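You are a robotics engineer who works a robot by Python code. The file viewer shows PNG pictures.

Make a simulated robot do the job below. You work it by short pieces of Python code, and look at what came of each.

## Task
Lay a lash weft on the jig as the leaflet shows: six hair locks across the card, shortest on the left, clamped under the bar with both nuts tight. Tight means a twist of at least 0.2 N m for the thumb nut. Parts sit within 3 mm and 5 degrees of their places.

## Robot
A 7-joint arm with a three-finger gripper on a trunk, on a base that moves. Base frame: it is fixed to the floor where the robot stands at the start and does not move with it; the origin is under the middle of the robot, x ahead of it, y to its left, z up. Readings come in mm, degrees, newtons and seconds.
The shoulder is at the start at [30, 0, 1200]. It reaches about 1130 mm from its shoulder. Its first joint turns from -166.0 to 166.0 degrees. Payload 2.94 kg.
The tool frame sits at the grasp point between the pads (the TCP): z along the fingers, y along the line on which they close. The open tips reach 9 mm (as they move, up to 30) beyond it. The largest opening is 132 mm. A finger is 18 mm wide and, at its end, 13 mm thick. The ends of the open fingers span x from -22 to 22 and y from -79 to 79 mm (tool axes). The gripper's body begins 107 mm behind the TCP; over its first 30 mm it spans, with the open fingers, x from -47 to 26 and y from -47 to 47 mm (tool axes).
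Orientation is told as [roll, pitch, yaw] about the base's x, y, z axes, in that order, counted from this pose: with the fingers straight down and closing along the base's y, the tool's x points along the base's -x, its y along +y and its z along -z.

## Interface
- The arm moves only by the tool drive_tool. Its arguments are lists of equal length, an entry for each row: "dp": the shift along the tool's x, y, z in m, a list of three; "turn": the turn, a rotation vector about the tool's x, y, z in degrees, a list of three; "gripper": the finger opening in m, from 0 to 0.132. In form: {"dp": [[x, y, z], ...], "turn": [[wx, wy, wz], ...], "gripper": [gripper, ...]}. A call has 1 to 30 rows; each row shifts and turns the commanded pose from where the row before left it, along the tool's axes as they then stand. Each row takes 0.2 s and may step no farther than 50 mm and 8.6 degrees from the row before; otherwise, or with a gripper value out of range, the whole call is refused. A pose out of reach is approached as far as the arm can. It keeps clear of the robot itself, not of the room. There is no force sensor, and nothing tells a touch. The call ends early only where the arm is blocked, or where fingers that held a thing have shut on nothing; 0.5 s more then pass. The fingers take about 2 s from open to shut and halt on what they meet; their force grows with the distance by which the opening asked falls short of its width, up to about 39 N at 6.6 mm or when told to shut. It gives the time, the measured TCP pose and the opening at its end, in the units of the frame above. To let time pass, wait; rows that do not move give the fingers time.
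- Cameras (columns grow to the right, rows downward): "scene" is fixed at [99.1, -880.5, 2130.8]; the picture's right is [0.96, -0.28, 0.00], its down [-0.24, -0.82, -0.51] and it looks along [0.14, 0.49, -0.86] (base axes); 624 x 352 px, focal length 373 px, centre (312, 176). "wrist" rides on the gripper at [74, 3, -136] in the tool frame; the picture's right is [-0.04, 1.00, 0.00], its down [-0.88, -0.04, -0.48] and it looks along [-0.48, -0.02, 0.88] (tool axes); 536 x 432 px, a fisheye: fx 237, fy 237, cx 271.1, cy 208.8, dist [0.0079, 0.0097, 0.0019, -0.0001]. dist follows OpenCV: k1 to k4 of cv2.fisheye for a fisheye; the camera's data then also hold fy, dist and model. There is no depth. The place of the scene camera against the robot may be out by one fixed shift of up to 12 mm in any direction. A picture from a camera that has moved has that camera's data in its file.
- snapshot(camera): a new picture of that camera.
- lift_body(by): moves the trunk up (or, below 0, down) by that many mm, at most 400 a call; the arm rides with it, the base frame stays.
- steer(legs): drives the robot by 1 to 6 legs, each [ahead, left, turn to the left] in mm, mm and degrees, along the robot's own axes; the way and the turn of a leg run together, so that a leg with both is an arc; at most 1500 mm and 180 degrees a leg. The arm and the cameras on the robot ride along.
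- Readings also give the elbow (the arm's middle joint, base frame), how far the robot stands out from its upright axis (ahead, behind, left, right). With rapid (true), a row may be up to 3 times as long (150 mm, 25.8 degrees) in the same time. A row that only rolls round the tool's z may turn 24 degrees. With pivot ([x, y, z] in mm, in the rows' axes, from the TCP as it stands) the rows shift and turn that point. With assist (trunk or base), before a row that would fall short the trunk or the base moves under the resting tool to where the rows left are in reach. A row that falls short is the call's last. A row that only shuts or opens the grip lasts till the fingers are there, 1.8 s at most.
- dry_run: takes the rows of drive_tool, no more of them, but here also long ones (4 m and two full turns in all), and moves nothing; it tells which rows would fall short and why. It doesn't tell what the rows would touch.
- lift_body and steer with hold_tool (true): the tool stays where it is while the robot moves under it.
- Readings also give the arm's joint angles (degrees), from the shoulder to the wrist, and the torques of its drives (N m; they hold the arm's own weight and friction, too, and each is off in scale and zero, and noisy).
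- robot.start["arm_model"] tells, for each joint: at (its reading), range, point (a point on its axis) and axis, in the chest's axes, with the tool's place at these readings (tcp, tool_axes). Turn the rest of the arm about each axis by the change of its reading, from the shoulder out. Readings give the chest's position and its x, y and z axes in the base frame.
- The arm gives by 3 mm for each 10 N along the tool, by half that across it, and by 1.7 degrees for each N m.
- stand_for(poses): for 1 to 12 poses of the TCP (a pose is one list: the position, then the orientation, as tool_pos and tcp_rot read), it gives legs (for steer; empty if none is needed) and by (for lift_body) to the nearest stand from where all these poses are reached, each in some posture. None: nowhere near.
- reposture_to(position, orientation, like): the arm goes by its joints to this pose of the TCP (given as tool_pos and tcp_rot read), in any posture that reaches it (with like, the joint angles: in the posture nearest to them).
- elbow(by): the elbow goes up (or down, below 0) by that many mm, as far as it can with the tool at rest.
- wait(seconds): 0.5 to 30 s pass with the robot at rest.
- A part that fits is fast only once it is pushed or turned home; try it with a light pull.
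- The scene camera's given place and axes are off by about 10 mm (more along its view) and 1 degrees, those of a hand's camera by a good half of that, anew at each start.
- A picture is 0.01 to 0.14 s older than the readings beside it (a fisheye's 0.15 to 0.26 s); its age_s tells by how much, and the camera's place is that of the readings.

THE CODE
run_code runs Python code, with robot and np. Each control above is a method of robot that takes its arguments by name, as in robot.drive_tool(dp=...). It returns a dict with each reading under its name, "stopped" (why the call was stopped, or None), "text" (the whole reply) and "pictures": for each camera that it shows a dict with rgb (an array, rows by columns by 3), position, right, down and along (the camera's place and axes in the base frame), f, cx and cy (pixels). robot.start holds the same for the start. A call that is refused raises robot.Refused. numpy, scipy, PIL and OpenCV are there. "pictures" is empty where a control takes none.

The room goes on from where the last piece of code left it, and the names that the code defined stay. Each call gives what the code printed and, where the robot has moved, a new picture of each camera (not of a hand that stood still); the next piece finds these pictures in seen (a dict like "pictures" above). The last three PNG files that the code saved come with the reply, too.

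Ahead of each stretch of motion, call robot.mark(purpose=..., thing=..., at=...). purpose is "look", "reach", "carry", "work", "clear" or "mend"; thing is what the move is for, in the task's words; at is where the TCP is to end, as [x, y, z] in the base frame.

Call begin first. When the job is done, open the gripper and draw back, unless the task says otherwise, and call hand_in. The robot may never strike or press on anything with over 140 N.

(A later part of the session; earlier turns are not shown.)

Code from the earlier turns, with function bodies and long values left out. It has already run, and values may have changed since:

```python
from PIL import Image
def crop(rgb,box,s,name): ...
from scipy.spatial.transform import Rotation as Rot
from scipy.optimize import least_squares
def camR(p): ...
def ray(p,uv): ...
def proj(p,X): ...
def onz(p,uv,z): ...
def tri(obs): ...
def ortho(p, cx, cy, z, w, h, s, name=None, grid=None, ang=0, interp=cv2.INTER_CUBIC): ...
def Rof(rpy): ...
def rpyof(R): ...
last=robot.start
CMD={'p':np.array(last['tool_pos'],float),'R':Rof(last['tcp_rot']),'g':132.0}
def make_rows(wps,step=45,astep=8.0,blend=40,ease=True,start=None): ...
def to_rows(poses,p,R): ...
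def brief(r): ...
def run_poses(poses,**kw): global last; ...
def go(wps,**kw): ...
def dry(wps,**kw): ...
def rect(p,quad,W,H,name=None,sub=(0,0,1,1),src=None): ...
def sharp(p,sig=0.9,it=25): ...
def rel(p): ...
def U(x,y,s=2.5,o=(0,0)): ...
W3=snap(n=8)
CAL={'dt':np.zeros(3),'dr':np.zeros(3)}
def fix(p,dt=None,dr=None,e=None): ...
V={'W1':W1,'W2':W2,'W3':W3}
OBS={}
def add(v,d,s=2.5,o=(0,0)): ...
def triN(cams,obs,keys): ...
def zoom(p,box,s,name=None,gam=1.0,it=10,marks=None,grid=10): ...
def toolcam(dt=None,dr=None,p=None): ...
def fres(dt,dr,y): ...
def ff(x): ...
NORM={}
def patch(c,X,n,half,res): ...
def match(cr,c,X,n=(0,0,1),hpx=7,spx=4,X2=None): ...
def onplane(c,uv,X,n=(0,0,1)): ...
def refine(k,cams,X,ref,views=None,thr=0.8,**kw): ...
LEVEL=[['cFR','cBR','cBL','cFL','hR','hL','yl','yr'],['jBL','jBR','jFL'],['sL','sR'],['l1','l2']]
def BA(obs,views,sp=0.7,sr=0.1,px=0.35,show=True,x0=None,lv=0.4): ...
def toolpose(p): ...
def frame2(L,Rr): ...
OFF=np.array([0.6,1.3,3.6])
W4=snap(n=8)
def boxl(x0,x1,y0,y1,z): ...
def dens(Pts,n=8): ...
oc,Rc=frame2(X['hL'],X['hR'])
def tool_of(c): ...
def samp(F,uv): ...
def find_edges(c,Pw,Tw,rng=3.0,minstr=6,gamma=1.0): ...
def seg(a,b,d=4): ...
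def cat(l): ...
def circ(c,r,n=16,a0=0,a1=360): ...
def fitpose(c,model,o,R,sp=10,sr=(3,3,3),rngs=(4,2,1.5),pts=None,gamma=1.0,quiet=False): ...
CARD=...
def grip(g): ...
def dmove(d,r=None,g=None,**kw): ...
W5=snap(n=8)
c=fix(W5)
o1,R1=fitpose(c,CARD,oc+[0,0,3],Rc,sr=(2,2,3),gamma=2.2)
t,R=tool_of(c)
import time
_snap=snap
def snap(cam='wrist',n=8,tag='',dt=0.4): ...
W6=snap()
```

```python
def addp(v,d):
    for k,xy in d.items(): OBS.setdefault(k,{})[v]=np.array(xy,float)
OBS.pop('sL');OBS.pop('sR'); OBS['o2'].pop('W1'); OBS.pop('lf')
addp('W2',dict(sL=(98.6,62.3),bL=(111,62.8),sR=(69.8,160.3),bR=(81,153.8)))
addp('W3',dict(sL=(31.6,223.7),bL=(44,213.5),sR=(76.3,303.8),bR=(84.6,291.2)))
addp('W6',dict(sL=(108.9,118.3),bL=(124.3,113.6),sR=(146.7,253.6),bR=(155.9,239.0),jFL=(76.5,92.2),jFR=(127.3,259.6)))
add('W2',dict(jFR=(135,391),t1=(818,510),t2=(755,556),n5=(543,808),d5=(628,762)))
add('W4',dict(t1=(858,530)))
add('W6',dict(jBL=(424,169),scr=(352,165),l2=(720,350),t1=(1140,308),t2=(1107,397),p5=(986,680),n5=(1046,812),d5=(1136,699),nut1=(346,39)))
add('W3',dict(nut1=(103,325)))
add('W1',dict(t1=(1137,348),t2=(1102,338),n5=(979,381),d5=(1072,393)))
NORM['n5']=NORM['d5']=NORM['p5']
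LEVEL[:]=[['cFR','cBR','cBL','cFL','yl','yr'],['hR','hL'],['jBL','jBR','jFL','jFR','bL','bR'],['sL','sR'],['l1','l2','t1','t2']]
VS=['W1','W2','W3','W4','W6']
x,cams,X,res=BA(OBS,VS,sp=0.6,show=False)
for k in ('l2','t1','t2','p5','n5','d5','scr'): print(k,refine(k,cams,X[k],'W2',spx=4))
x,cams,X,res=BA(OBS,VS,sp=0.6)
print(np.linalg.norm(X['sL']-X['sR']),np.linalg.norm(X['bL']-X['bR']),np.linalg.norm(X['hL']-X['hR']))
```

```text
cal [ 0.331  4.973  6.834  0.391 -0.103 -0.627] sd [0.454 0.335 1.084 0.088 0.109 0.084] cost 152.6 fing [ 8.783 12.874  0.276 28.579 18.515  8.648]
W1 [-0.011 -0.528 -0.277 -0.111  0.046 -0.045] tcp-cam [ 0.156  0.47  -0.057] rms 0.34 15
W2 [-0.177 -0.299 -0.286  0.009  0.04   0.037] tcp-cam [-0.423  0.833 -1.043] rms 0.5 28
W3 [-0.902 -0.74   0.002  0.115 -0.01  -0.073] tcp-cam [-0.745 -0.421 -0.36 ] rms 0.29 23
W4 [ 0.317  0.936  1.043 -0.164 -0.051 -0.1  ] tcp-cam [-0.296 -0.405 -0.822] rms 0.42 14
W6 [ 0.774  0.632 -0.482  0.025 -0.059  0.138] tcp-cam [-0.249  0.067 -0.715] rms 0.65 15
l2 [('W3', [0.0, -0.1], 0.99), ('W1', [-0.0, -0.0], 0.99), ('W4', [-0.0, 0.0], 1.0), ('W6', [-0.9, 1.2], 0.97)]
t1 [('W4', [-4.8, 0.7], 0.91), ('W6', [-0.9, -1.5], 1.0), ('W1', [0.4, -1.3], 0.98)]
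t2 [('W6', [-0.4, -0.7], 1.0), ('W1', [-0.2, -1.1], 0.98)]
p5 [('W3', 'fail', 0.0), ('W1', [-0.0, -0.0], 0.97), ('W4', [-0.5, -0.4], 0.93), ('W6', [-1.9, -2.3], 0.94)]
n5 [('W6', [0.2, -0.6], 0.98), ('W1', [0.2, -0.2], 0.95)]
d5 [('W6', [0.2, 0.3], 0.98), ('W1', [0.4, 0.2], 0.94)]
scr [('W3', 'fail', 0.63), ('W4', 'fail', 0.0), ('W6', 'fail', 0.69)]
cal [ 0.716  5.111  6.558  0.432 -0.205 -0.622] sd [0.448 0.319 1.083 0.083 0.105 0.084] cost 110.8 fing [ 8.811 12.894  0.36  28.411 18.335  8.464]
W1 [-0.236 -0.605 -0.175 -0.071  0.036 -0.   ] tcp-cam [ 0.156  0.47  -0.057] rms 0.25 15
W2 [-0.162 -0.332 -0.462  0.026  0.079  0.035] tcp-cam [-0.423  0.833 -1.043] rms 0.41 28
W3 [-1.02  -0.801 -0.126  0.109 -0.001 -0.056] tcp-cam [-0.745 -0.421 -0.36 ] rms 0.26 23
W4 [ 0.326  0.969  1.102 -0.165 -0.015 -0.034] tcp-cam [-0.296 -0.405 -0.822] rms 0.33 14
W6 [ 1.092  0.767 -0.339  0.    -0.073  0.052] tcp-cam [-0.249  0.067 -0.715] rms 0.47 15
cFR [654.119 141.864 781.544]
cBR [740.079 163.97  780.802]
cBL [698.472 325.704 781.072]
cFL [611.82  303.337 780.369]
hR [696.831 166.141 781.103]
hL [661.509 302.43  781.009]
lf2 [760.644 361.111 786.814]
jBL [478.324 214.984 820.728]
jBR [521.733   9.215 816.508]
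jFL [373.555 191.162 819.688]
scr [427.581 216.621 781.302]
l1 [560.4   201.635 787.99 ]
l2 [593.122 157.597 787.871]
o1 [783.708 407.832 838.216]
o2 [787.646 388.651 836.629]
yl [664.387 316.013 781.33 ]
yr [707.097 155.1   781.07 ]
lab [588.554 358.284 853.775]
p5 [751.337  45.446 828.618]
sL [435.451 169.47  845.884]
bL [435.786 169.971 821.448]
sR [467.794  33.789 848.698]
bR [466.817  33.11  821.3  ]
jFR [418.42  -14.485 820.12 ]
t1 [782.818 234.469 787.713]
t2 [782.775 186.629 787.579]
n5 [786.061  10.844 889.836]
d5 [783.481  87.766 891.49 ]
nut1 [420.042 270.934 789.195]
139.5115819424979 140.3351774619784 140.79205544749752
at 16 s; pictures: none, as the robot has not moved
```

```python
CAL['dt'],CAL['dr']=x[:3].copy(),x[3:6].copy(); FY=x[-6:].copy()
def yawof(R): return np.degrees(np.arctan2(R[1,0],R[0,0]))
def eul(R): return Rot.from_matrix(R).as_euler('xyz',degrees=True)
def Rz(a): return Rot.from_euler('z',a,degrees=True).as_matrix()
c6=cams['W6']; t6,R6=tool_of(c6); print('tool',t6,rpyof(R6))
oj,Rj=frame2(X['bL'],X['bR']); print(oj,yawof(Rj))
for k in ('jBL','jBR','jFL','jFR'): print(k,Rj.T@(X[k]-oj))
def edgeline(c,o,R,a,b,rng=3,gamma=2.2):
    Pm,Tm=seg(a,b,2); e,n,ok=find_edges(c,o+Pm@R.T,Tm@R.T,rng,minstr=3,gamma=gamma)
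    Q=np.array([R.T@(onplane(c,uv,o+R@Pm[0],R[:,2])-o) for uv in e[ok]])
    ax=int(abs(Tm[0,1])>0.5); s=least_squares(lambda p:(Q[:,1-ax]-p[0]-p[1]*(Q[:,ax]-Q[:,ax].mean()))/0.2,[np.median(Q[:,1-ax]),0],loss='cauchy')
    return dict(pos=round(s.x[0],2),ang=round(np.degrees(s.x[1])*(1 if ax==0 else -1),2),n=int(ok.sum()),mad=round(np.median(abs(s.fun))*0.2,2))
for nm,a,b in(('front',(-56.5,-102,0),(-56.5,102,0)),('left',(-54,105,0),(48,105,0)),('right',(-54,-105,0),(0,-105,0)),('back',(51,92,0),(51,103,0))): print('jig',nm,edgeline(c6,oj,Rj,a,b))
oc,Rc=frame2(X['hL'],X['hR'])
for v in('W2','W3','W4'):
    print(v,[ (nm,edgeline(cams[v],oc,Rc,a,b)['pos'],edgeline(cams[v],oc,Rc,a,b)['ang']) for nm,a,b in(('front',(-47,-10,0),(-47,80,0)),('left',(-45,83,0),(39,83,0)),('right',(10,-83,0),(39,-83,0)),('back',(41,-80,0),(41,80,0)),('mid',(7,0,0),(7,80,0)))])
c5=fix(W5); t5,R5=tool_of(c5); o1,R1=fitpose(c5,CARD,oc+[0,0,3],Rc,sr=(2,2,3),gamma=2.2); print('W5',R5.T@(o1-t5),eul(R1))
o2,R2=fitpose(c6,CARD,t6+R6@R5.T@(o1-t5),R6@R5.T@R1,sr=(2,2,3),gamma=2.2); print('W6',R6.T@(o2-t6),eul(R2),o2)
print([ (nm,edgeline(c6,o2,R2,a,b)) for nm,a,b in(('front',(-47,-80,0),(-47,80,0)),('left',(-45,83,0),(39,83,0)),('right',(-45,-83,0),(-22,-83,0)),('back',(41,20,0),(41,80,0)),('mid',(7,0,0),(7,80,0)))])
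```

```text
tool [577.274 130.109 893.087] [  0.405  -0.205 -77.339]
[451.301 101.541 821.374] 12.774724751189856
jBL [ 51.438 104.66   -0.646]
jBR [  48.273 -105.614   -4.865]
jFL [-56.005 104.595  -1.686]
jFR [ -57.723 -105.883   -1.254]
jig front {'pos': np.float64(-58.35), 'ang': np.float64(-0.34), 'n': 102, 'mad': np.float64(0.1)}
jig left {'pos': np.float64(104.86), 'ang': np.float64(-0.04), 'n': 50, 'mad': np.float64(0.25)}
jig right {'pos': np.float64(-104.43), 'ang': np.float64(0.25), 'n': 28, 'mad': np.float64(0.14)}
jig back {'pos': np.float64(50.91), 'ang': np.float64(-0.0), 'n': 6, 'mad': np.float64(0.0)}
W2 [('front', np.float64(-49.57), np.float64(-0.05)), ('left', np.float64(83.82), np.float64(-0.01)), ('right', np.float64(-84.16), np.float64(-0.53)), ('back', np.float64(41.25), np.float64(0.04)), ('mid', np.float64(6.0), np.float64(-0.13))]
W3 [('front', np.float64(-49.42), np.float64(-0.03)), ('left', np.float64(83.71), np.float64(0.04)), ('right', np.float64(-83.79), np.float64(0.66)), ('back', np.float64(41.35), np.float64(0.07)), ('mid', np.float64(6.05), np.float64(-0.02))]
W4 [('front', np.float64(-49.47), np.float64(-0.04)), ('left', np.float64(83.67), np.float64(-0.04)), ('right', np.float64(-84.02), np.float64(0.39)), ('back', np.float64(41.36), np.float64(0.08)), ('mid', np.float64(6.05), np.float64(-0.06))]
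 fit d [-0.244  1.417  0.107  1.001  0.759 -0.67 ] n 116 / 136 mad 0.12 sd [0.05 0.06 0.15 0.1  0.17 0.05]
W5 [  1.302 -38.869  31.043] [ 0.997  0.765 13.866]
 fit d [ 0.37   0.055  0.646  0.444  0.007 -0.238] n 117 / 136 mad 0.12 sd [0.05 0.06 0.15 0.1  0.18 0.05]
W6 [  1.272 -38.492  30.4  ] [ 1.293  0.268 11.891] [539.675 122.854 862.411]
[('front', {'pos': np.float64(-46.99), 'ang': np.float64(0.04), 'n': 81, 'mad': np.float64(0.05)}), ('left', {'pos': np.float64(83.0), 'ang': np.float64(0.92), 'n': 42, 'mad': np.float64(0.05)}), ('right', {'pos': np.float64(-83.02), 'ang': np.float64(-0.75), 'n': 12, 'mad': np.float64(0.12)}), ('back', {'pos': np.float64(41.0), 'ang': np.float64(0.18), 'n': 29, 'mad': np.float64(0.1)}), ('mid', {'pos': np.float64(6.54), 'ang': np.float64(0.32), 'n': 41, 'mad': np.float64(0.05)})]
at 16 s; pictures: none, as the robot has not moved
```

```python
CARD=cat([seg((-47,83,0),(39,83,0)),seg((-47,-83,0),(39,-83,0)),seg((-49,-80,0),(-49,80,0)),seg((41,-80,0),(41,-22,0)),seg((41,20,0),(41,80,0)),seg((6,-80,0),(6,80,0),6),circ((0,70,0),3.4,10),circ((0,-70,0),3.4,10)])
JIG=cat([seg((-57,105,0),(49,105,0),3),seg((-57,-105,0),(-3,-105,0),2),seg((-59,-102,0),(-59,102,0)),seg((51,92,0),(51,103,0),2)])
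for v in ('W2','W3','W4'):
    o1,R1=fitpose(cams[v],CARD,oc,Rc,sr=(3,3,3),gamma=2.2); print(v,o1,eul(R1))
o2,R2=fitpose(c6,CARD,o2-[0,0,2],Rz(12),sr=(2,2,3),gamma=2.2); print('card',R6.T@(o2-t6),eul(R2),o2)
oj2,Rj2=fitpose(c6,JIG,oj,Rj,sr=(.3,.3,3),gamma=2.2); print('jig',oj2,eul(Rj2))
for k in ('bL','bR'): print(k,Rj2.T@(onplane(c6,OBS[k]['W6'],oj2,Rj2[:,2])-oj2))
for h in (24,26):
  for k in ('sL','sR'): print(k,Rj2.T@(onplane(c6,OBS[k]['W6'],oj2+[0,0,h],Rj2[:,2])-oj2))
Pm,Tm=circ((0,70,0),3.4,24); e,n,ok=find_edges(c6,o2+Pm@R2.T,Tm@R2.T,2,gamma=2.2); Q=np.array([R2.T@(onplane(c6,uv,o2,R2[:,2])-o2) for uv in e]); print(Q.mean(0),np.linalg.norm(Q-Q.mean(0),axis=1).mean())
```

```text
fit d [-0.703  0.367  3.323 -0.194  0.596 -0.029] n 159 / 163 mad 0.09 sd [0.06 0.09 0.3  0.28 0.35 0.06]
W2 [678.467 234.653 784.379] [-0.194  0.596 14.5  ]
 fit d [ 0.229  0.802  1.658 -0.116  0.219  0.079] n 142 / 163 mad 0.11 sd [0.05 0.07 0.23 0.15 0.26 0.05]
W3 [679.399 235.088 782.714] [-0.116  0.219 14.609]
 fit d [ 0.219  0.647  1.555 -0.148  0.044  0.023] n 131 / 163 mad 0.09 sd [0.05 0.05 0.16 0.13 0.17 0.05]
W4 [679.39  234.932 782.612] [-0.148  0.044 14.553]
 fit d [ 0.467  0.292  0.455  0.105 -0.882  0.583] n 121 / 163 mad 0.1 sd [0.06 0.05 0.15 0.11 0.15 0.06]
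card [  1.46  -37.983  31.948] [ 0.1   -0.882 12.582] [540.142 123.145 860.866]
 fit d [-0.784 -0.254 -1.238 -0.271 -0.221 -0.094] n 107 / 122 mad 0.11 sd [0.19 0.1  0.27 0.13 0.17 0.1 ]
jig [450.518 101.287 820.135] [-0.271 -0.221 12.681]
bL [-0.343 70.288  0.   ]
bR [  0.449 -70.702   0.   ]
sL [-1.213 69.796 24.   ]
sR [ -1.564 -73.147  24.   ]
sL [ 0.351 69.849 26.   ]
sR [  0.004 -71.488  26.   ]
[ 0.209 69.691 -0.   ] 3.4523904907826632
at 16 s; pictures: none, as the robot has not moved
```

```python
def objcmd(o,R,o_,R_,t):
    dR=R_@R.T; tnew=o_+dR@(t-o); return CMD['p']+(tnew-t),dR@CMD['R']
OJ=np.array([450.8,101.3,820.5]); RJ=Rz(12.75)
CARD_T=(R6.T@(o2-t6),R6.T@R2)
p,Rn=objcmd(o2+R2@[0.15,-0.15,-0.4],R2,OJ+[0,0,33.5],RJ,t6)
go([(p+[0,0,4],Rn,None),(p,Rn,None)],step=20,blend=6)
W7=snap(); V['W7']=W7
zoom(W7,(0,0,536,432),2.5,'a.png',grid=50);
zoom(W7,(180,75,230,125),16,'b.png',gam=0.7);
```

```text
t 18.1 pos [487.2, 107.7, 887.2] rot [-0.8, -0.3, -77.4] open 6.2 stop None
  q [-13.3, 15.3, 37.2, 103.4, -0.3, 24.7, 91.0] tq [-0.44, -24.22, -19.03, -6.52, 0.05, 0.05, -0.13] base [1.5, 1.1, 0.1] chest [5.0, 2.5, 1198.7] elbow [286.1, 61.3, 1520.5]
  cmd [486.326 106.239 882.351] [ -0.882  -0.101 -77.332] 0.0
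at 18 s; pictures: scene, wrist, a.png, b.png
```

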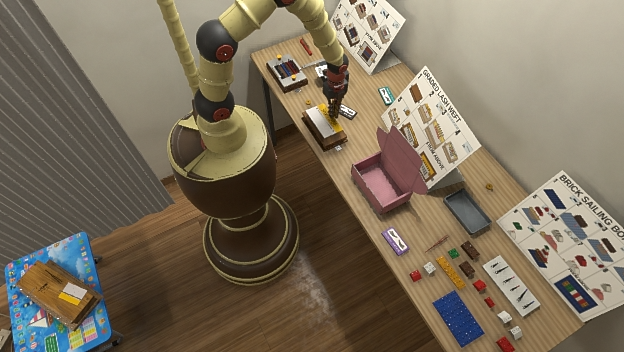

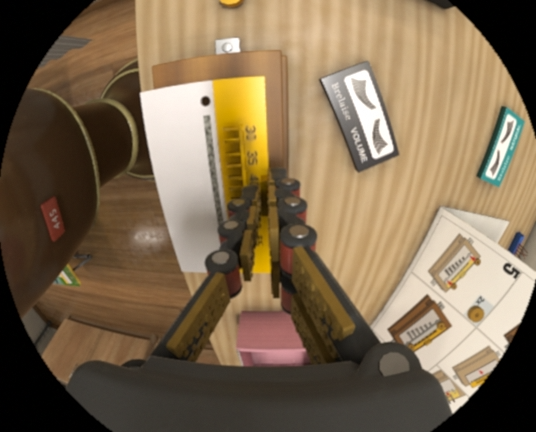

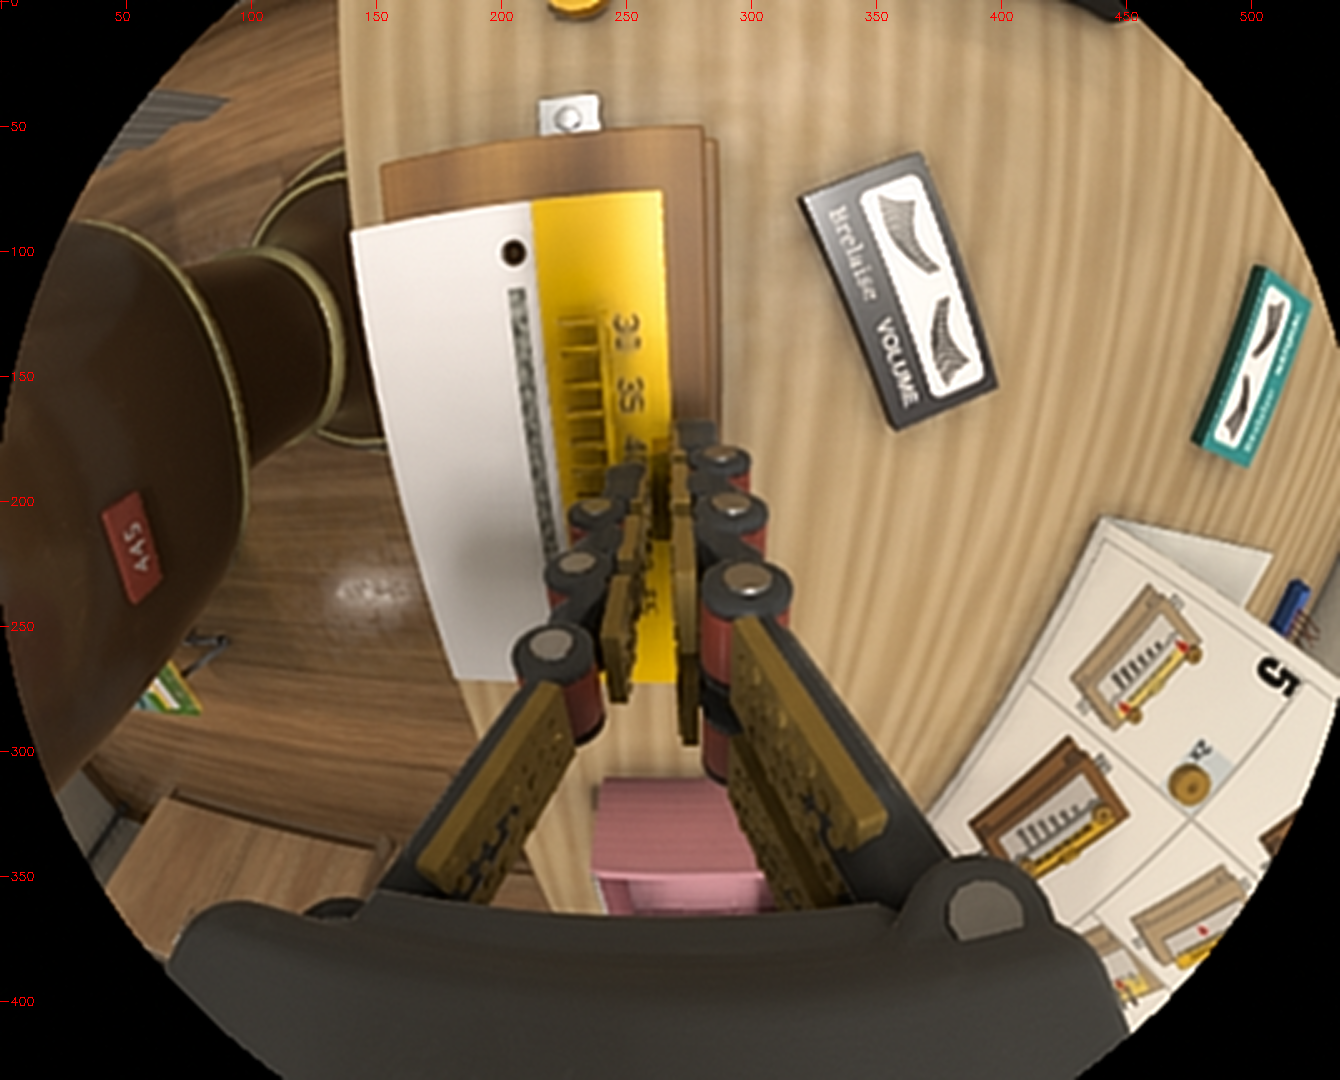

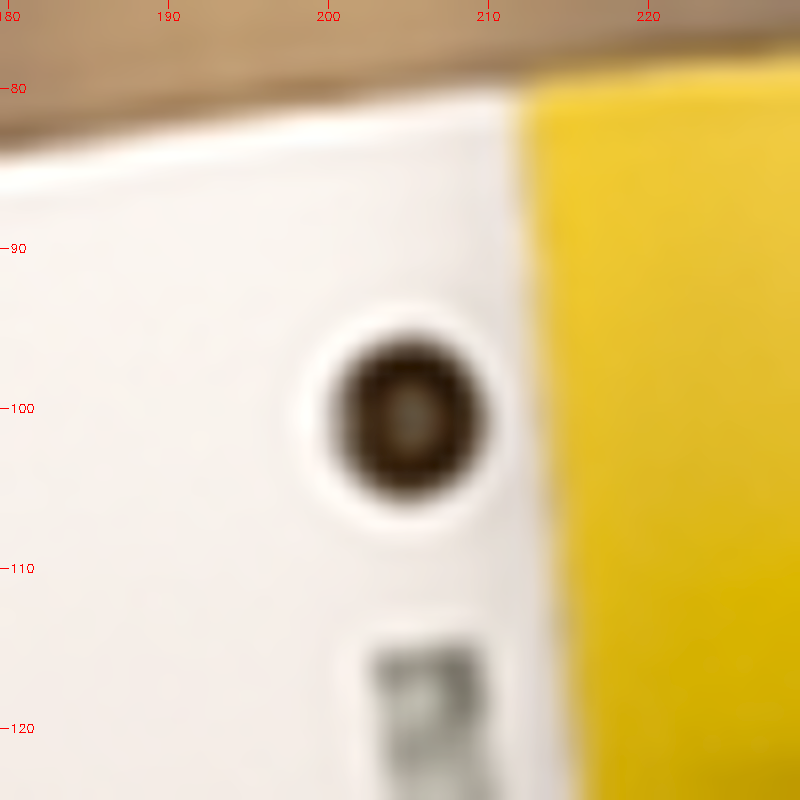

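```python
c7=fix(W7); t7,R7=tool_of(c7); print('tool',t7,rpyof(R7))
JIG7=cat([seg((-57,105,0),(49,105,0),2),seg((-59,87,0),(-59,103,0),1),seg((51,15,0),(51,103,0),2)])
oj3,Rj3=fitpose(c7,JIG7,OJ,Rj2,sr=(.02,.02,3),gamma=2.2,rngs=(2.5,1.5,1.2)); print('jig',oj3,eul(Rj3))
o3,R3=fitpose(c7,CARD,t7+R7@CARD_T[0],R7@CARD_T[1],sr=(2,2,3),gamma=2.2); print('card',R7.T@(o3-t7),eul(R3),o3)
for y in(70,-70): print(Rj3.T@(o3+R3@[0,y,0]-oj3))
for nm,a,b in(('front',(-59,87,0),(-59,102,0)),('left',(-54,105,0),(48,105,0)),('back',(51,15,0),(51,103,0))): print('jig',nm,edgeline(c7,oj3,Rj3,a,b,rng=1.5))
cams['W7']=c7
for k in ('l1','l2','t1','t2','p5','n5','d5'): print(k,refine(k,cams,X[k],'W6' if k not in('l1','l2') else 'W4',['W7'],spx=4))
addp('W7',dict(jFL=proj(c7,oj3+Rj3@[-59,105,0]),jBL=proj(c7,oj3+Rj3@[51,105,0])))
addp('W6',dict(jFL=proj(c6,oj2+Rj2@[-59,105,0]),jBL=proj(c6,oj2+Rj2@[51,105,0]),jFR=proj(c6,oj2+Rj2@[-59,-105,0])))
OBS.pop('jBR'); OBS.pop('scr'); OBS.pop('lf2')
for k in('jFL','jBL','jFR'):
    for v in('W2','W3','W4'): OBS[k].pop(v,None)
for v in ('W2','W3','W4'):
    o1,R1=fitpose(cams[v],CARD,oc,Rc,sr=(3,3,3),gamma=2.2,quiet=True)
    addp(v,{k:proj(cams[v],o1+R1@np.array(m,float)) for k,m in dict(cFR=(-49,-83,0),cBR=(41,-83,0),cBL=(41,83,0),cFL=(-49,83,0),yl=(6,83,0),yr=(6,-83,0),hL=(0,70,0),hR=(0,-70,0)).items()})
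o1,R1=fitpose(cams['W1'],CARD,oc,Rc,sr=(1,1,3),gamma=2.2,rngs=(2,1.5,1.2)); addp('W1',{k:proj(cams['W1'],o1+R1@np.array(m,float)) for k,m in dict(cFR=(-49,-83,0),cBR=(41,-83,0),cBL=(41,83,0),cFL=(-49,83,0),yl=(6,83,0),yr=(6,-83,0),hL=(0,70,0),hR=(0,-70,0)).items()})
VS=['W1','W2','W3','W4','W6','W7']
x,cams,X,res=BA(OBS,VS,sp=0.8,px=0.25)
print(np.linalg.norm(X['sL']-X['sR']),np.linalg.norm(X['bL']-X['bR']),np.linalg.norm(X['hL']-X['hR']),np.linalg.norm(X['jFL']-X['jBL']))
```

```text
tool [487.147 107.775 887.8  ] [ -0.864  -0.185 -77.413]
 fit d [-1.36   1.82  -2.343 -0.     0.    -0.139] n 103 / 116 mad 0.09 sd [0.07 0.06 0.17 0.02 0.02 0.06]
jig [449.44  103.12  818.157] [-0.271 -0.222 12.542]
 fit d [-0.1    0.029 -0.361 -0.256  0.135  0.136] n 123 / 163 mad 0.09 sd [0.05 0.05 0.14 0.09 0.15 0.05]
card [  1.512 -38.069  32.31 ] [-0.137  0.522 12.639] [449.215 100.749 856.063]
[-0.709 67.555 38.06 ]
[ -0.467 -72.445  37.734]
jig front {'pos': np.float64(-59.0), 'ang': np.float64(0.0), 'n': 8, 'mad': np.float64(0.05)}
jig left {'pos': np.float64(104.98), 'ang': np.float64(-0.04), 'n': 41, 'mad': np.float64(0.13)}
jig back {'pos': np.float64(50.99), 'ang': np.float64(-0.01), 'n': 44, 'mad': np.float64(0.08)}
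l1 [('W7', [0.2, -1.0], 0.98)]
l2 [('W7', [0.0, -1.9], 0.99)]
t1 [('W7', [-0.7, -1.2], 0.99)]
t2 [('W7', [-0.6, -1.1], 0.99)]
p5 [('W7', [0.1, -1.8], 0.98)]
n5 [('W7', [-0.1, -1.7], 0.97)]
d5 [('W7', [-0.4, -1.9], 0.99)]
 fit d [-0.193 -3.322  2.477 -0.017  0.082  0.267] n 134 / 163 mad 0.09 sd [0.21 1.11 1.09 0.17 0.31 0.11]
cal [ 0.188  4.943  6.564  0.364 -0.041 -0.602] sd [0.425 0.311 1.086 0.081 0.093 0.082] cost 56.6 fing [ 8.771 12.885  0.291 28.467 18.366  8.488]
W1 [-0.33  -0.728 -0.635 -0.036  0.021 -0.045] tcp-cam [ 0.156  0.47  -0.057] rms 0.17 14
W2 [-0.121  0.134 -0.835 -0.045  0.042  0.04 ] tcp-cam [-0.423  0.833 -1.043] rms 0.14 22
W3 [-1.173 -0.416  0.188  0.075 -0.048 -0.109] tcp-cam [-0.745 -0.421 -0.36 ] rms 0.11 19
W4 [ 0.254  1.096  1.214 -0.104 -0.037 -0.042] tcp-cam [-0.296 -0.405 -0.822] rms 0.14 13
W6 [ 1.114  0.911 -0.519  0.071 -0.01   0.078] tcp-cam [-0.249  0.067 -0.715] rms 0.16 13
W7 [ 0.257 -0.998  0.587 -0.004 -0.043  0.03 ] tcp-cam [ 0.053 -0.075 -0.6  ] rms 0.15 9
cFR [652.349 140.979 780.702]
cBR [740.204 163.884 780.717]
cBL [698.168 326.004 780.683]
cFL [610.301 303.252 780.864]
hR [696.902 166.169 780.727]
hL [661.441 302.94  780.852]
jBL [476.924 215.482 819.48 ]
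jFL [371.239 191.534 820.9  ]
l1 [560.707 202.155 788.002]
l2 [593.119 158.281 787.686]
o1 [785.354 409.284 835.714]
o2 [788.096 389.054 836.373]
yl [664.003 317.151 780.835]
yr [706.053 154.988 780.717]
lab [588.76  358.544 854.184]
p5 [751.113  45.933 828.066]
sL [435.165 169.785 845.301]
bL [435.529 170.38  820.881]
sR [467.89   34.514 848.228]
bR [466.871  33.867 820.814]
t1 [782.651 234.9   787.666]
t2 [782.647 187.093 787.214]
n5 [786.054  11.225 888.827]
d5 [783.481  88.046 890.645]
nut1 [419.517 271.633 788.711]
139.2038425591325 140.06438001632498 141.29248484737985 108.37385646377307
at 18 s; pictures: none, as the robot has not moved
```

```python
CAL['dt'],CAL['dr']=x[:3].copy(),x[3:6].copy(); FY=x[-6:].copy()
c6,c7=cams['W6'],cams['W7']; t7,R7=tool_of(c7)
OJ=np.array([451.1,102.1,820.6]); RJ=Rz(12.7)
for z in (820.0,821.0):
    o_=np.r_[OJ[:2],z]; print('z',z)
    print(' W6',[(nm,edgeline(c6,o_,RJ,a,b,rng=2.5)) for nm,a,b in(('front',(-58.5,-102,0),(-58.5,102,0)),('left',(-54,105,0),(48,105,0)),('right',(-54,-105,0),(0,-105,0)),('back',(51,92,0),(51,103,0)))])
    print(' W7',[(nm,edgeline(c7,o_,RJ,a,b,rng=2)) for nm,a,b in(('front',(-59,87,0),(-59,102,0)),('left',(-54,105,0),(48,105,0)),('back',(50,15,0),(50,103,0)))])
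    for k in ('bL','bR'): print(' ',k,RJ.T@(onplane(c6,OBS[k]['W6'],o_)-o_))
    for k in ('sL','sR'): print(' ',k,RJ.T@(onplane(c6,OBS[k]['W6'],o_+[0,0,26])-o_))
o3,R3=fitpose(c7,CARD,o3,R3,sr=(2,2,3),gamma=2.2); print('card',R7.T@(o3-t7),eul(R3),o3)
for y in(70,-70): print(RJ.T@(o3+R3@[0,y,0]-OJ))
```

```text
z 820.0
 W6 [('front', {'pos': np.float64(-59.09), 'ang': np.float64(-0.01), 'n': 102, 'mad': np.float64(0.08)}), ('left', {'pos': np.float64(104.92), 'ang': np.float64(0.05), 'n': 50, 'mad': np.float64(0.3)}), ('right', {'pos': np.float64(-104.93), 'ang': np.float64(0.35), 'n': 28, 'mad': np.float64(0.14)}), ('back', {'pos': np.float64(50.3), 'ang': np.float64(0.47), 'n': 6, 'mad': np.float64(0.02)})]
 W7 [('front', {'pos': np.float64(-58.79), 'ang': np.float64(-0.41), 'n': 8, 'mad': np.float64(0.03)}), ('left', {'pos': np.float64(104.98), 'ang': np.float64(-0.16), 'n': 49, 'mad': np.float64(0.19)}), ('back', {'pos': np.float64(49.99), 'ang': np.float64(-0.15), 'n': 43, 'mad': np.float64(0.05)})]
  bL [-0.798 70.093  0.   ]
  bR [ -0.084 -70.627   0.   ]
  sL [-0.171 69.667 26.   ]
  sR [ -0.597 -71.357  26.   ]
z 821.0
 W6 [('front', {'pos': np.float64(-58.12), 'ang': np.float64(-0.03), 'n': 102, 'mad': np.float64(0.1)}), ('left', {'pos': np.float64(104.78), 'ang': np.float64(0.07), 'n': 51, 'mad': np.float64(0.26)}), ('right', {'pos': np.float64(-104.02), 'ang': np.float64(0.33), 'n': 28, 'mad': np.float64(0.13)}), ('back', {'pos': np.float64(50.69), 'ang': np.float64(0.28), 'n': 6, 'mad': np.float64(0.04)})]
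 W7 [('front', {'pos': np.float64(-58.27), 'ang': np.float64(-0.45), 'n': 8, 'mad': np.float64(0.05)}), ('left', {'pos': np.float64(104.84), 'ang': np.float64(-0.16), 'n': 46, 'mad': np.float64(0.14)}), ('back', {'pos': np.float64(49.97), 'ang': np.float64(-0.15), 'n': 43, 'mad': np.float64(0.05)})]
  bL [-0.119 70.115  0.   ]
  bR [  0.592 -69.909   0.   ]
  sL [ 0.604 69.694 26.   ]
  sR [  0.181 -70.53   26.   ]
 fit d [ 0.43  -1.085  0.306  0.169 -0.115  0.004] n 124 / 163 mad 0.09 sd [0.05 0.05 0.14 0.1  0.15 0.05]
card [  1.454 -38.07   32.574] [ 0.032  0.407 12.643] [449.645  99.664 856.369]
[-1.885 67.943 35.808]
[ -2.025 -72.057  35.73 ]
at 18 s; pictures: none, as the robot has not moved
```

```python
OJ=np.array([451.2,102.1,820.7]); RJ=Rz(12.65)
p,Rn=objcmd(o3,R3,OJ+[0,0,31.5],RJ@Rot.from_euler('y',0.2,degrees=True).as_matrix(),t7)
go([(p,Rn,None)],step=10)
W8=snap(); V['W8']=W8
def localize(p,refs,keys,sp=1.0,sr=0.08,verbose=True):
    """register picture p to the map by patch matching against reference views"""
    e=np.zeros(6)
    for it in range(2):
        c=fix(p,e=e); Xs=[];uvs=[]
        for k in keys:
            for ref in refs:
                if ref in OBS[k]:
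                    u0=proj(c,X[k])
                    if np.hypot(u0[0]-271,u0[1]-209)>258 or u0[1]<8: break
                    n=NORM.get(k,(0,0,1)); Xr=onplane(cams[ref],OBS[k][ref],X[k],n); uv,s_=match(cams[ref],c,Xr,n,spx=5 if it==0 else 2)
                    if s_>0.9: Xs.append(Xr);uvs.append(uv)
                    break
        if not Xs: print('no matches'); return c
        s=least_squares(lambda e:np.r_[(proj(fix(p,e=e),Xs)-uvs).ravel()/0.15,e[:3]/sp,e[3:]/sr],e,loss='soft_l1'); e=s.x
    if verbose: print(' loc e',e,'n',len(Xs),'rms',(np.sqrt((s.fun[:-6]**2).mean())*0.15).round(2))
    return fix(p,e=e)
KEYS=['l1','l2','t1','t2','p5','n5','d5','jBL','jFL']
c8=localize(W8,['W7'],KEYS); t8,R8=tool_of(c8); print(t8,rpyof(R8),t8-CMD['p'])
CARD_T=(R7.T@(o3-t7),R7.T@R3)
o4,R4_=fitpose(c8,CARD,t8+R8@CARD_T[0],R8@CARD_T[1],sr=(2,2,3),gamma=2.2); print('card',R8.T@(o4-t8),eul(R4_),o4)
for y in(70,-70): print(RJ.T@(o4+R4_@[0,y,0]-OJ))
print([(nm,edgeline(c8,OJ,RJ,a,b,rng=2)) for nm,a,b in(('front',(-58.5,87,0),(-58.5,102,0)),('left',(-54,105,0),(48,105,0)),('back',(50,15,0),(50,103,0)))])
```

```text
t 18.7 pos [488.0, 109.2, 885.2] rot [-1.4, -0.2, -77.3] open 6.6 stop None
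  q [-13.5, 16.1, 37.0, 102.6, -0.3, 25.4, 91.0] tq [-1.14, -22.62, -17.26, -6.41, 0.17, -0.74, 0.02] base [1.5, 1.1, 0.1] chest [4.5, 2.0, 1198.7] elbow [287.7, 61.1, 1514.4]
  cmd [487.763 108.673 878.322] [ -0.675  -0.133 -77.325] 0.0
 loc e [-0.446 -0.952 -0.169 -0.049  0.276  0.051] n 9 rms 0.08
[487.437 108.232 884.629] [ -1.583  -0.154 -77.277] [-0.325 -0.441  6.307]
 fit d [-0.324 -0.176  2.179 -0.017  3.551  0.165] n 131 / 163 mad 0.1 sd [0.05 0.05 0.13 0.09 0.16 0.05]
card [  1.347 -38.485  30.405] [ 0.068  4.718 12.917] [448.813 100.811 855.295]
[-2.931 69.264 34.678]
[ -2.293 -70.734  34.512]
[('front', {'pos': np.float64(-58.63), 'ang': np.float64(0.61), 'n': 8, 'mad': np.float64(0.06)}), ('left', {'pos': np.float64(104.87), 'ang': np.float64(0.04), 'n': 48, 'mad': np.float64(0.12)}), ('back', {'pos': np.float64(49.77), 'ang': np.float64(0.02), 'n': 38, 'mad': np.float64(0.08)})]
at 19 s; pictures: scene, wrist
```

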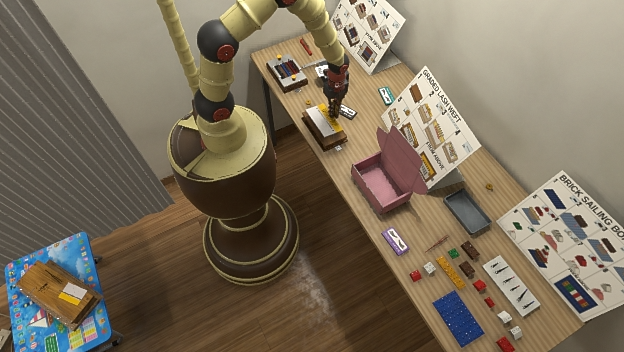

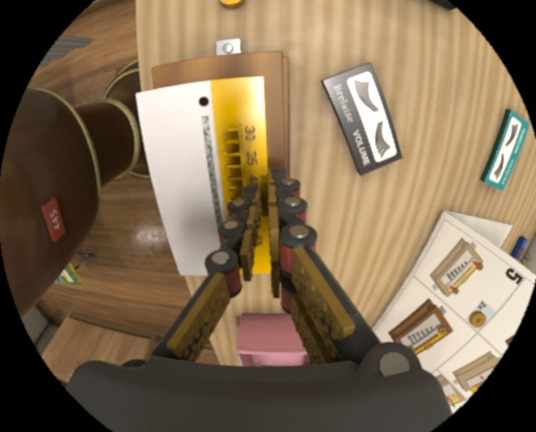

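```python
robot.mark(purpose='mend',thing='card',at=[488,110,888])
dmove([0,0,5.5],step=10)
def cardcheck(refs=['W7']):
    global Wc,cc,tcur,Rcur,ocur,Rccur,CARD_T
    Wc=snap(); cc=localize(Wc,refs,KEYS,sr=0.15); tcur,Rcur=tool_of(cc); print('tool',tcur,rpyof(Rcur),'off',tcur-CMD['p'])
    ocur,Rccur=fitpose(cc,CARD,tcur+Rcur@CARD_T[0],Rcur@CARD_T[1],sr=(3,3,3),gamma=2.2); print('card',Rcur.T@(ocur-tcur),eul(Rccur),ocur)
    for y in(70,-70): print(RJ.T@(ocur+Rccur@[0,y,0]-OJ))
    print([(nm,edgeline(cc,OJ,RJ,a,b,rng=2)) for nm,a,b in(('front',(-58.5,87,0),(-58.5,102,0)),('left',(-54,105,0),(48,105,0)),('back',(50,15,0),(50,103,0)))])
cardcheck()
Image.fromarray(np.hstack([zoom(W3,(22,203,54,235),14,it=30),zoom(W3,(65,282,97,314),14,it=30),zoom(W4,(43,292,75,324),14,it=30)])).save('a.png')
```

```text
t 19.2 pos [487.7, 110.2, 887.9] rot [-0.8, -0.2, -77.4] open 6.2 stop None
  q [-13.6, 15.4, 37.2, 103.2, -0.4, 24.7, 91.3] tq [-0.39, -26.46, -20.4, -7.27, -0.1, 0.08, -0.05] base [1.5, 1.1, 0.1] chest [5.4, 2.7, 1198.6] elbow [285.7, 60.0, 1518.8]
  cmd [487.763 108.673 883.822] [ -0.675  -0.133 -77.325] 0.0
 loc e [ 0.741 -0.783 -2.462  0.032  0.233  0.096] n 9 rms 0.11
tool [488.007 109.306 885.359] [ -1.067  -0.164 -77.341] off [0.244 0.634 1.537]
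 fit d [-0.297 -0.099  1.871 -0.02   2.986  0.128] n 127 / 163 mad 0.1 sd [0.05 0.05 0.14 0.09 0.16 0.05]
card [  1.417 -38.416  30.709] [ 0.052  3.638 12.816] [449.681 102.062 855.367]
[-1.689 70.295 34.73 ]
[ -1.292 -69.704  34.603]
[('front', {'pos': np.float64(-58.64), 'ang': np.float64(-0.37), 'n': 8, 'mad': np.float64(0.05)}), ('left', {'pos': np.float64(105.0), 'ang': np.float64(0.04), 'n': 50, 'mad': np.float64(0.09)}), ('back', {'pos': np.float64(49.77), 'ang': np.float64(0.02), 'n': 43, 'mad': np.float64(0.09)})]
at 19 s; pictures: scene, wrist, a.png
```

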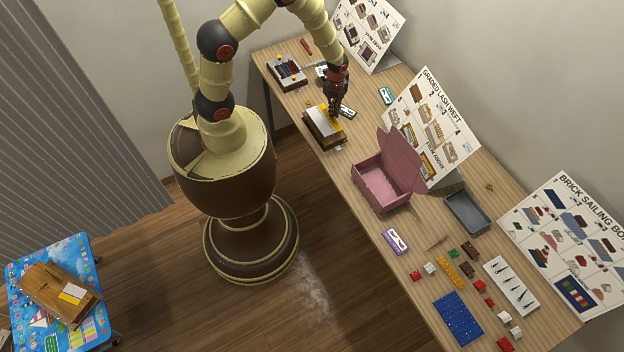

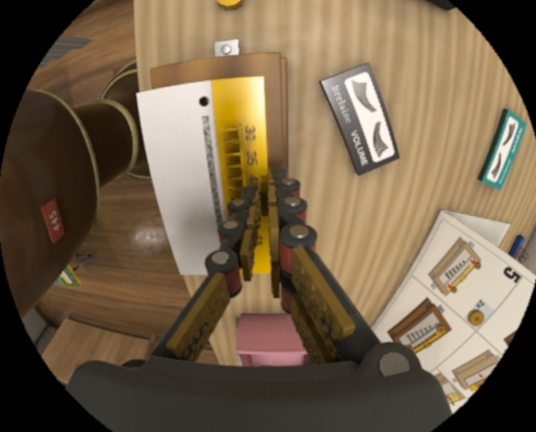

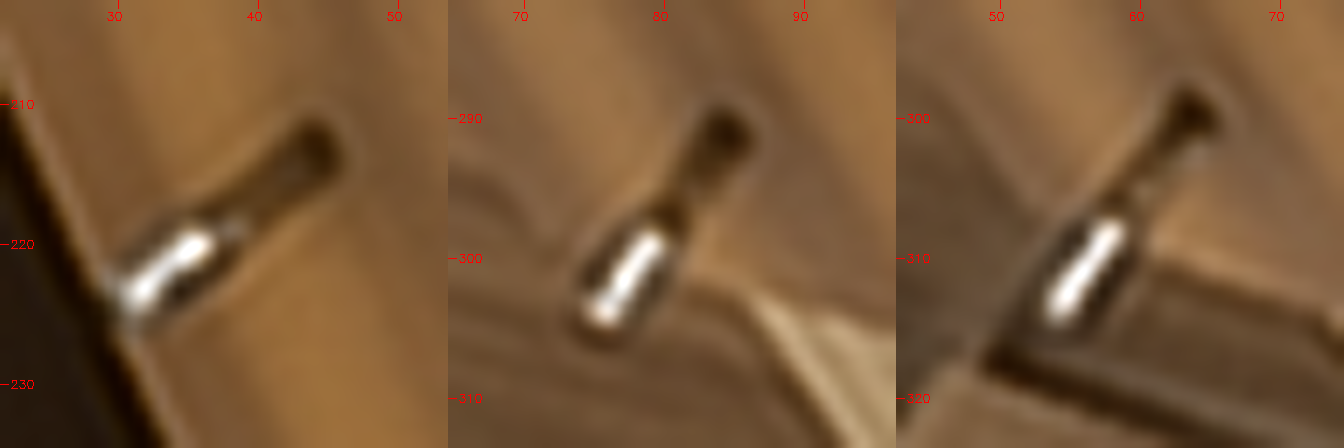

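```python
CARD_T=(Rcur.T@(ocur-tcur),Rcur.T@Rccur)
p,Rn=objcmd(ocur,Rccur,OJ+[0,0,35.7],RJ,tcur)
go([(p,Rn,None)],step=10,astep=2)
cardcheck()
```

```text
t 20.2 pos [486.4, 109.8, 890.0] rot [2.9, -0.1, -77.3] open 6.2 stop None
  q [-13.5, 13.6, 37.5, 106.1, -0.4, 19.7, 91.3] tq [-0.66, -24.91, -20.26, -7.47, -0.08, 0.14, 0.04] base [1.5, 1.1, 0.1] chest [5.3, 2.5, 1198.7] elbow [275.8, 59.8, 1523.8]
  cmd [487.362 108.194 887.27 ] [  2.964  -0.176 -77.499] 0.0
 loc e [ 1.355 -0.23  -1.486 -0.105  0.865 -0.09 ] n 9 rms 0.18
tool [486.13  108.349 888.898] [  1.966  -0.066 -77.384] off [-1.233  0.155  1.628]
 fit d [ 0.062  0.064 -0.675  0.009 -0.482 -0.12 ] n 123 / 163 mad 0.14 sd [0.05 0.05 0.14 0.1  0.16 0.05]
card [  1.467 -38.365  31.386] [ 0.15   0.123 12.661] [449.452 101.604 856.212]
[-1.827 69.899 35.695]
[ -1.802 -70.101  35.329]
[('front', {'pos': np.float64(-58.36), 'ang': np.float64(-0.37), 'n': 8, 'mad': np.float64(0.02)}), ('left', {'pos': np.float64(104.83), 'ang': np.float64(-0.04), 'n': 47, 'mad': np.float64(0.12)}), ('back', {'pos': np.float64(49.78), 'ang': np.float64(0.09), 'n': 43, 'mad': np.float64(0.07)})]
at 20 s; pictures: scene, wrist
```

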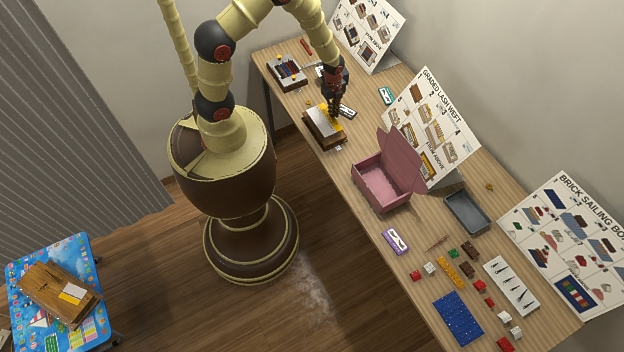

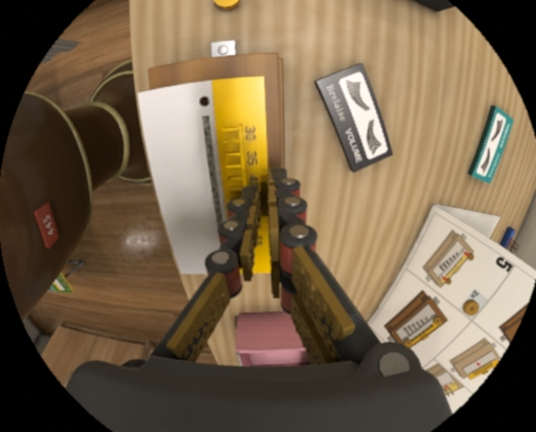

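```python
CARD_T=(Rcur.T@(ocur-tcur),Rcur.T@Rccur)
_loc=localize
def localize(p,refs,keys,sp=2.0,sr=0.4,verbose=True): return _loc(p,refs,keys,sp=2.0,sr=0.4,verbose=verbose)
dmove(RJ@[1.8,0.1,0],step=10)
cardcheck()
```

```text
t 20.6 pos [489.8, 109.6, 889.5] rot [2.9, -0.2, -77.3] open 6.2 stop None
  q [-13.5, 13.8, 37.4, 105.8, -0.5, 19.9, 91.4] tq [-0.19, -25.09, -20.54, -7.1, -0.09, -0.09, -0.05] base [1.5, 1.1, 0.1] chest [5.4, 2.5, 1198.7] elbow [275.8, 59.8, 1523.8]
  cmd [489.097 108.686 887.27 ] [  2.964  -0.176 -77.499] 0.0
 loc e [-1.131 -1.168 -0.621 -0.006  0.128  0.067] n 9 rms 0.15
tool [487.863 108.529 889.678] [  2.738  -0.155 -77.37 ] off [-1.233 -0.157  2.409]
 fit d [ 0.076  0.031 -0.095 -0.043 -0.158  0.055] n 121 / 163 mad 0.09 sd [0.05 0.05 0.14 0.1  0.16 0.05]
card [  1.48  -38.288  31.485] [ 0.016 -0.806 12.731] [451.708 101.852 856.397]
[ 0.342 69.647 35.717]
[  0.54  -70.353  35.677]
[('front', {'pos': np.float64(-58.37), 'ang': np.float64(0.04), 'n': 8, 'mad': np.float64(0.04)}), ('left', {'pos': np.float64(104.74), 'ang': np.float64(0.01), 'n': 45, 'mad': np.float64(0.09)}), ('back', {'pos': np.float64(49.96), 'ang': np.float64(0.02), 'n': 44, 'mad': np.float64(0.05)})]
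at 21 s; pictures: scene, wrist
```

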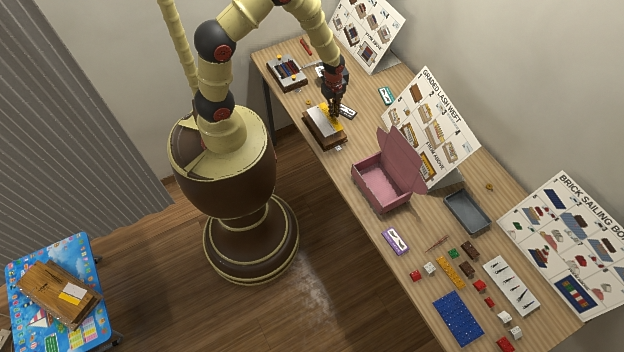

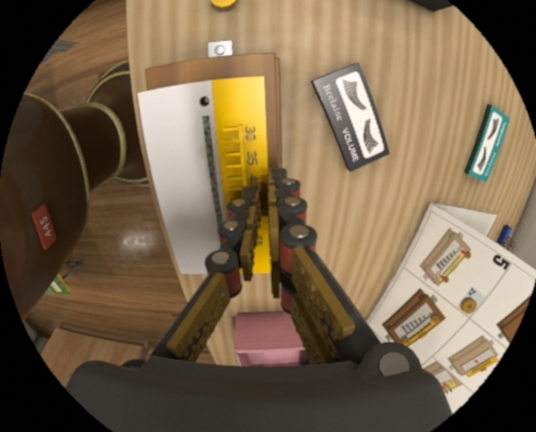

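```python
def snap(cam='wrist',n=8,tag='',wait=True):
    global last
    if wait and cam=='wrist' and last['time']!=snap.t:
        last=robot.wait(seconds=0.5); snap.t=last['time']
    return _snap(cam,n,tag)
snap.t=-1
Wold=Wc
cardcheck(); brief(last); print(Wc['position'],Wold['position'])
Image.fromarray(np.hstack([zoom(Wold,(180,75,230,125),12,gam=0.7),zoom(Wc,(180,75,230,125),12,gam=0.7)])).save('a.png')
```

```text
loc e [-0.228 -0.451 -0.851 -0.024  0.157  0.048] n 9 rms 0.15
tool [488.557 109.175 889.563] [  2.77   -0.163 -77.376] off [-0.54   0.489  2.294]
 fit d [ 0.083  0.038 -0.162 -0.063 -0.132  0.056] n 122 / 163 mad 0.09 sd [0.05 0.05 0.14 0.1  0.16 0.05]
card [  1.486 -38.284  31.552] [-0.011 -0.812 12.727] [452.427 102.508 856.194]
[ 1.193 70.129 35.48 ]
[  1.38  -69.87   35.508]
[('front', {'pos': np.float64(-58.33), 'ang': np.float64(0.33), 'n': 8, 'mad': np.float64(0.07)}), ('left', {'pos': np.float64(104.83), 'ang': np.float64(-0.05), 'n': 50, 'mad': np.float64(0.15)}), ('back', {'pos': np.float64(49.84), 'ang': np.float64(0.03), 'n': 44, 'mad': np.float64(0.08)})]
t 21.1 pos [489.7, 109.6, 889.6] rot [2.9, -0.2, -77.3] open 6.2 stop None
  q [-13.5, 13.7, 37.4, 105.8, -0.5, 19.9, 91.3] tq [-0.19, -24.91, -20.12, -7.2, -0.03, -0.02, -0.01] base [1.5, 1.1, 0.1] chest [5.2, 2.5, 1198.7] elbow [275.8, 59.8, 1523.8]
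  cmd [489.097 108.686 887.27 ] [  2.964  -0.176 -77.499] 0.0
[ 468.4  181.5 1027. ] [ 468.7  181.6 1026.9]
at 21 s; pictures: scene, wrist, a.png
```

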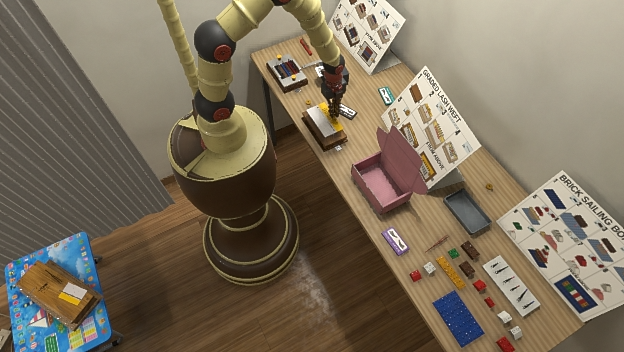

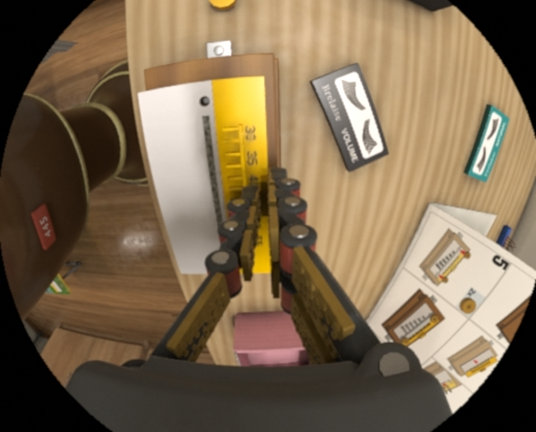

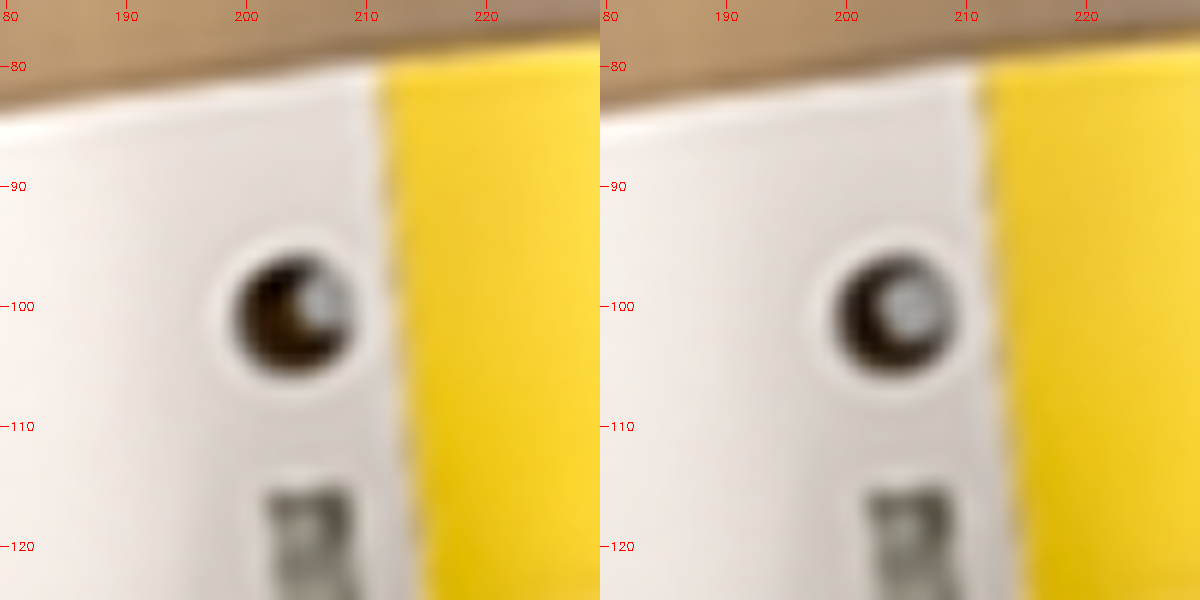

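```python
robot.mark(purpose='carry',thing='card',at=[489,110,858])
CARD_T=(Rcur.T@(ocur-tcur),Rcur.T@Rccur)
p,Rn=objcmd(ocur,Rccur,ocur+RJ@[-0.3,0.5,0],Rz(12.68),tcur)
go([(p-[0,0,1],Rn,None),(p-[0,0,11],Rn,None)],step=4,astep=1,blend=1)
cardcheck()
zoom(Wc,(180,75,230,125),12,'a.png',gam=0.7);
```

```text
t 22.8 pos [489.5, 111.3, 879.1] rot [2.2, -0.4, -77.4] open 6.2 stop None
  q [-13.6, 15.3, 37.8, 104.8, -1.2, 19.6, 92.1] tq [-0.16, -25.62, -20.11, -6.52, -0.03, -0.14, -0.11] base [1.5, 1.1, 0.1] chest [5.3, 2.6, 1198.7] elbow [285.7, 60.1, 1515.0]
  cmd [489.159 109.175 875.746] [  2.152  -0.168 -77.543] 0.0
 loc e [-0.656 -1.064 -0.515 -0.038  0.226  0.087] n 9 rms 0.13
tool [489.252 109.307 878.025] [  2.008  -0.374 -77.379] off [0.093 0.132 2.279]
 fit d [ 0.034 -0.007  0.1    0.078 -0.339  0.045] n 121 / 163 mad 0.07 sd [0.05 0.05 0.14 0.09 0.15 0.05]
card [  1.47  -38.249  31.454] [-0.143 -0.388 12.768] [452.751 102.421 845.242]
[ 1.441 69.973 24.367]
[  1.727 -70.026  24.717]
[('front', {'pos': np.float64(-58.48), 'ang': np.float64(0.42), 'n': 8, 'mad': np.float64(0.04)}), ('left', {'pos': np.float64(104.95), 'ang': np.float64(0.0), 'n': 47, 'mad': np.float64(0.12)}), ('back', {'pos': np.float64(49.83), 'ang': np.float64(-0.13), 'n': 41, 'mad': np.float64(0.09)})]
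at 23 s; pictures: scene, wrist, a.png
```

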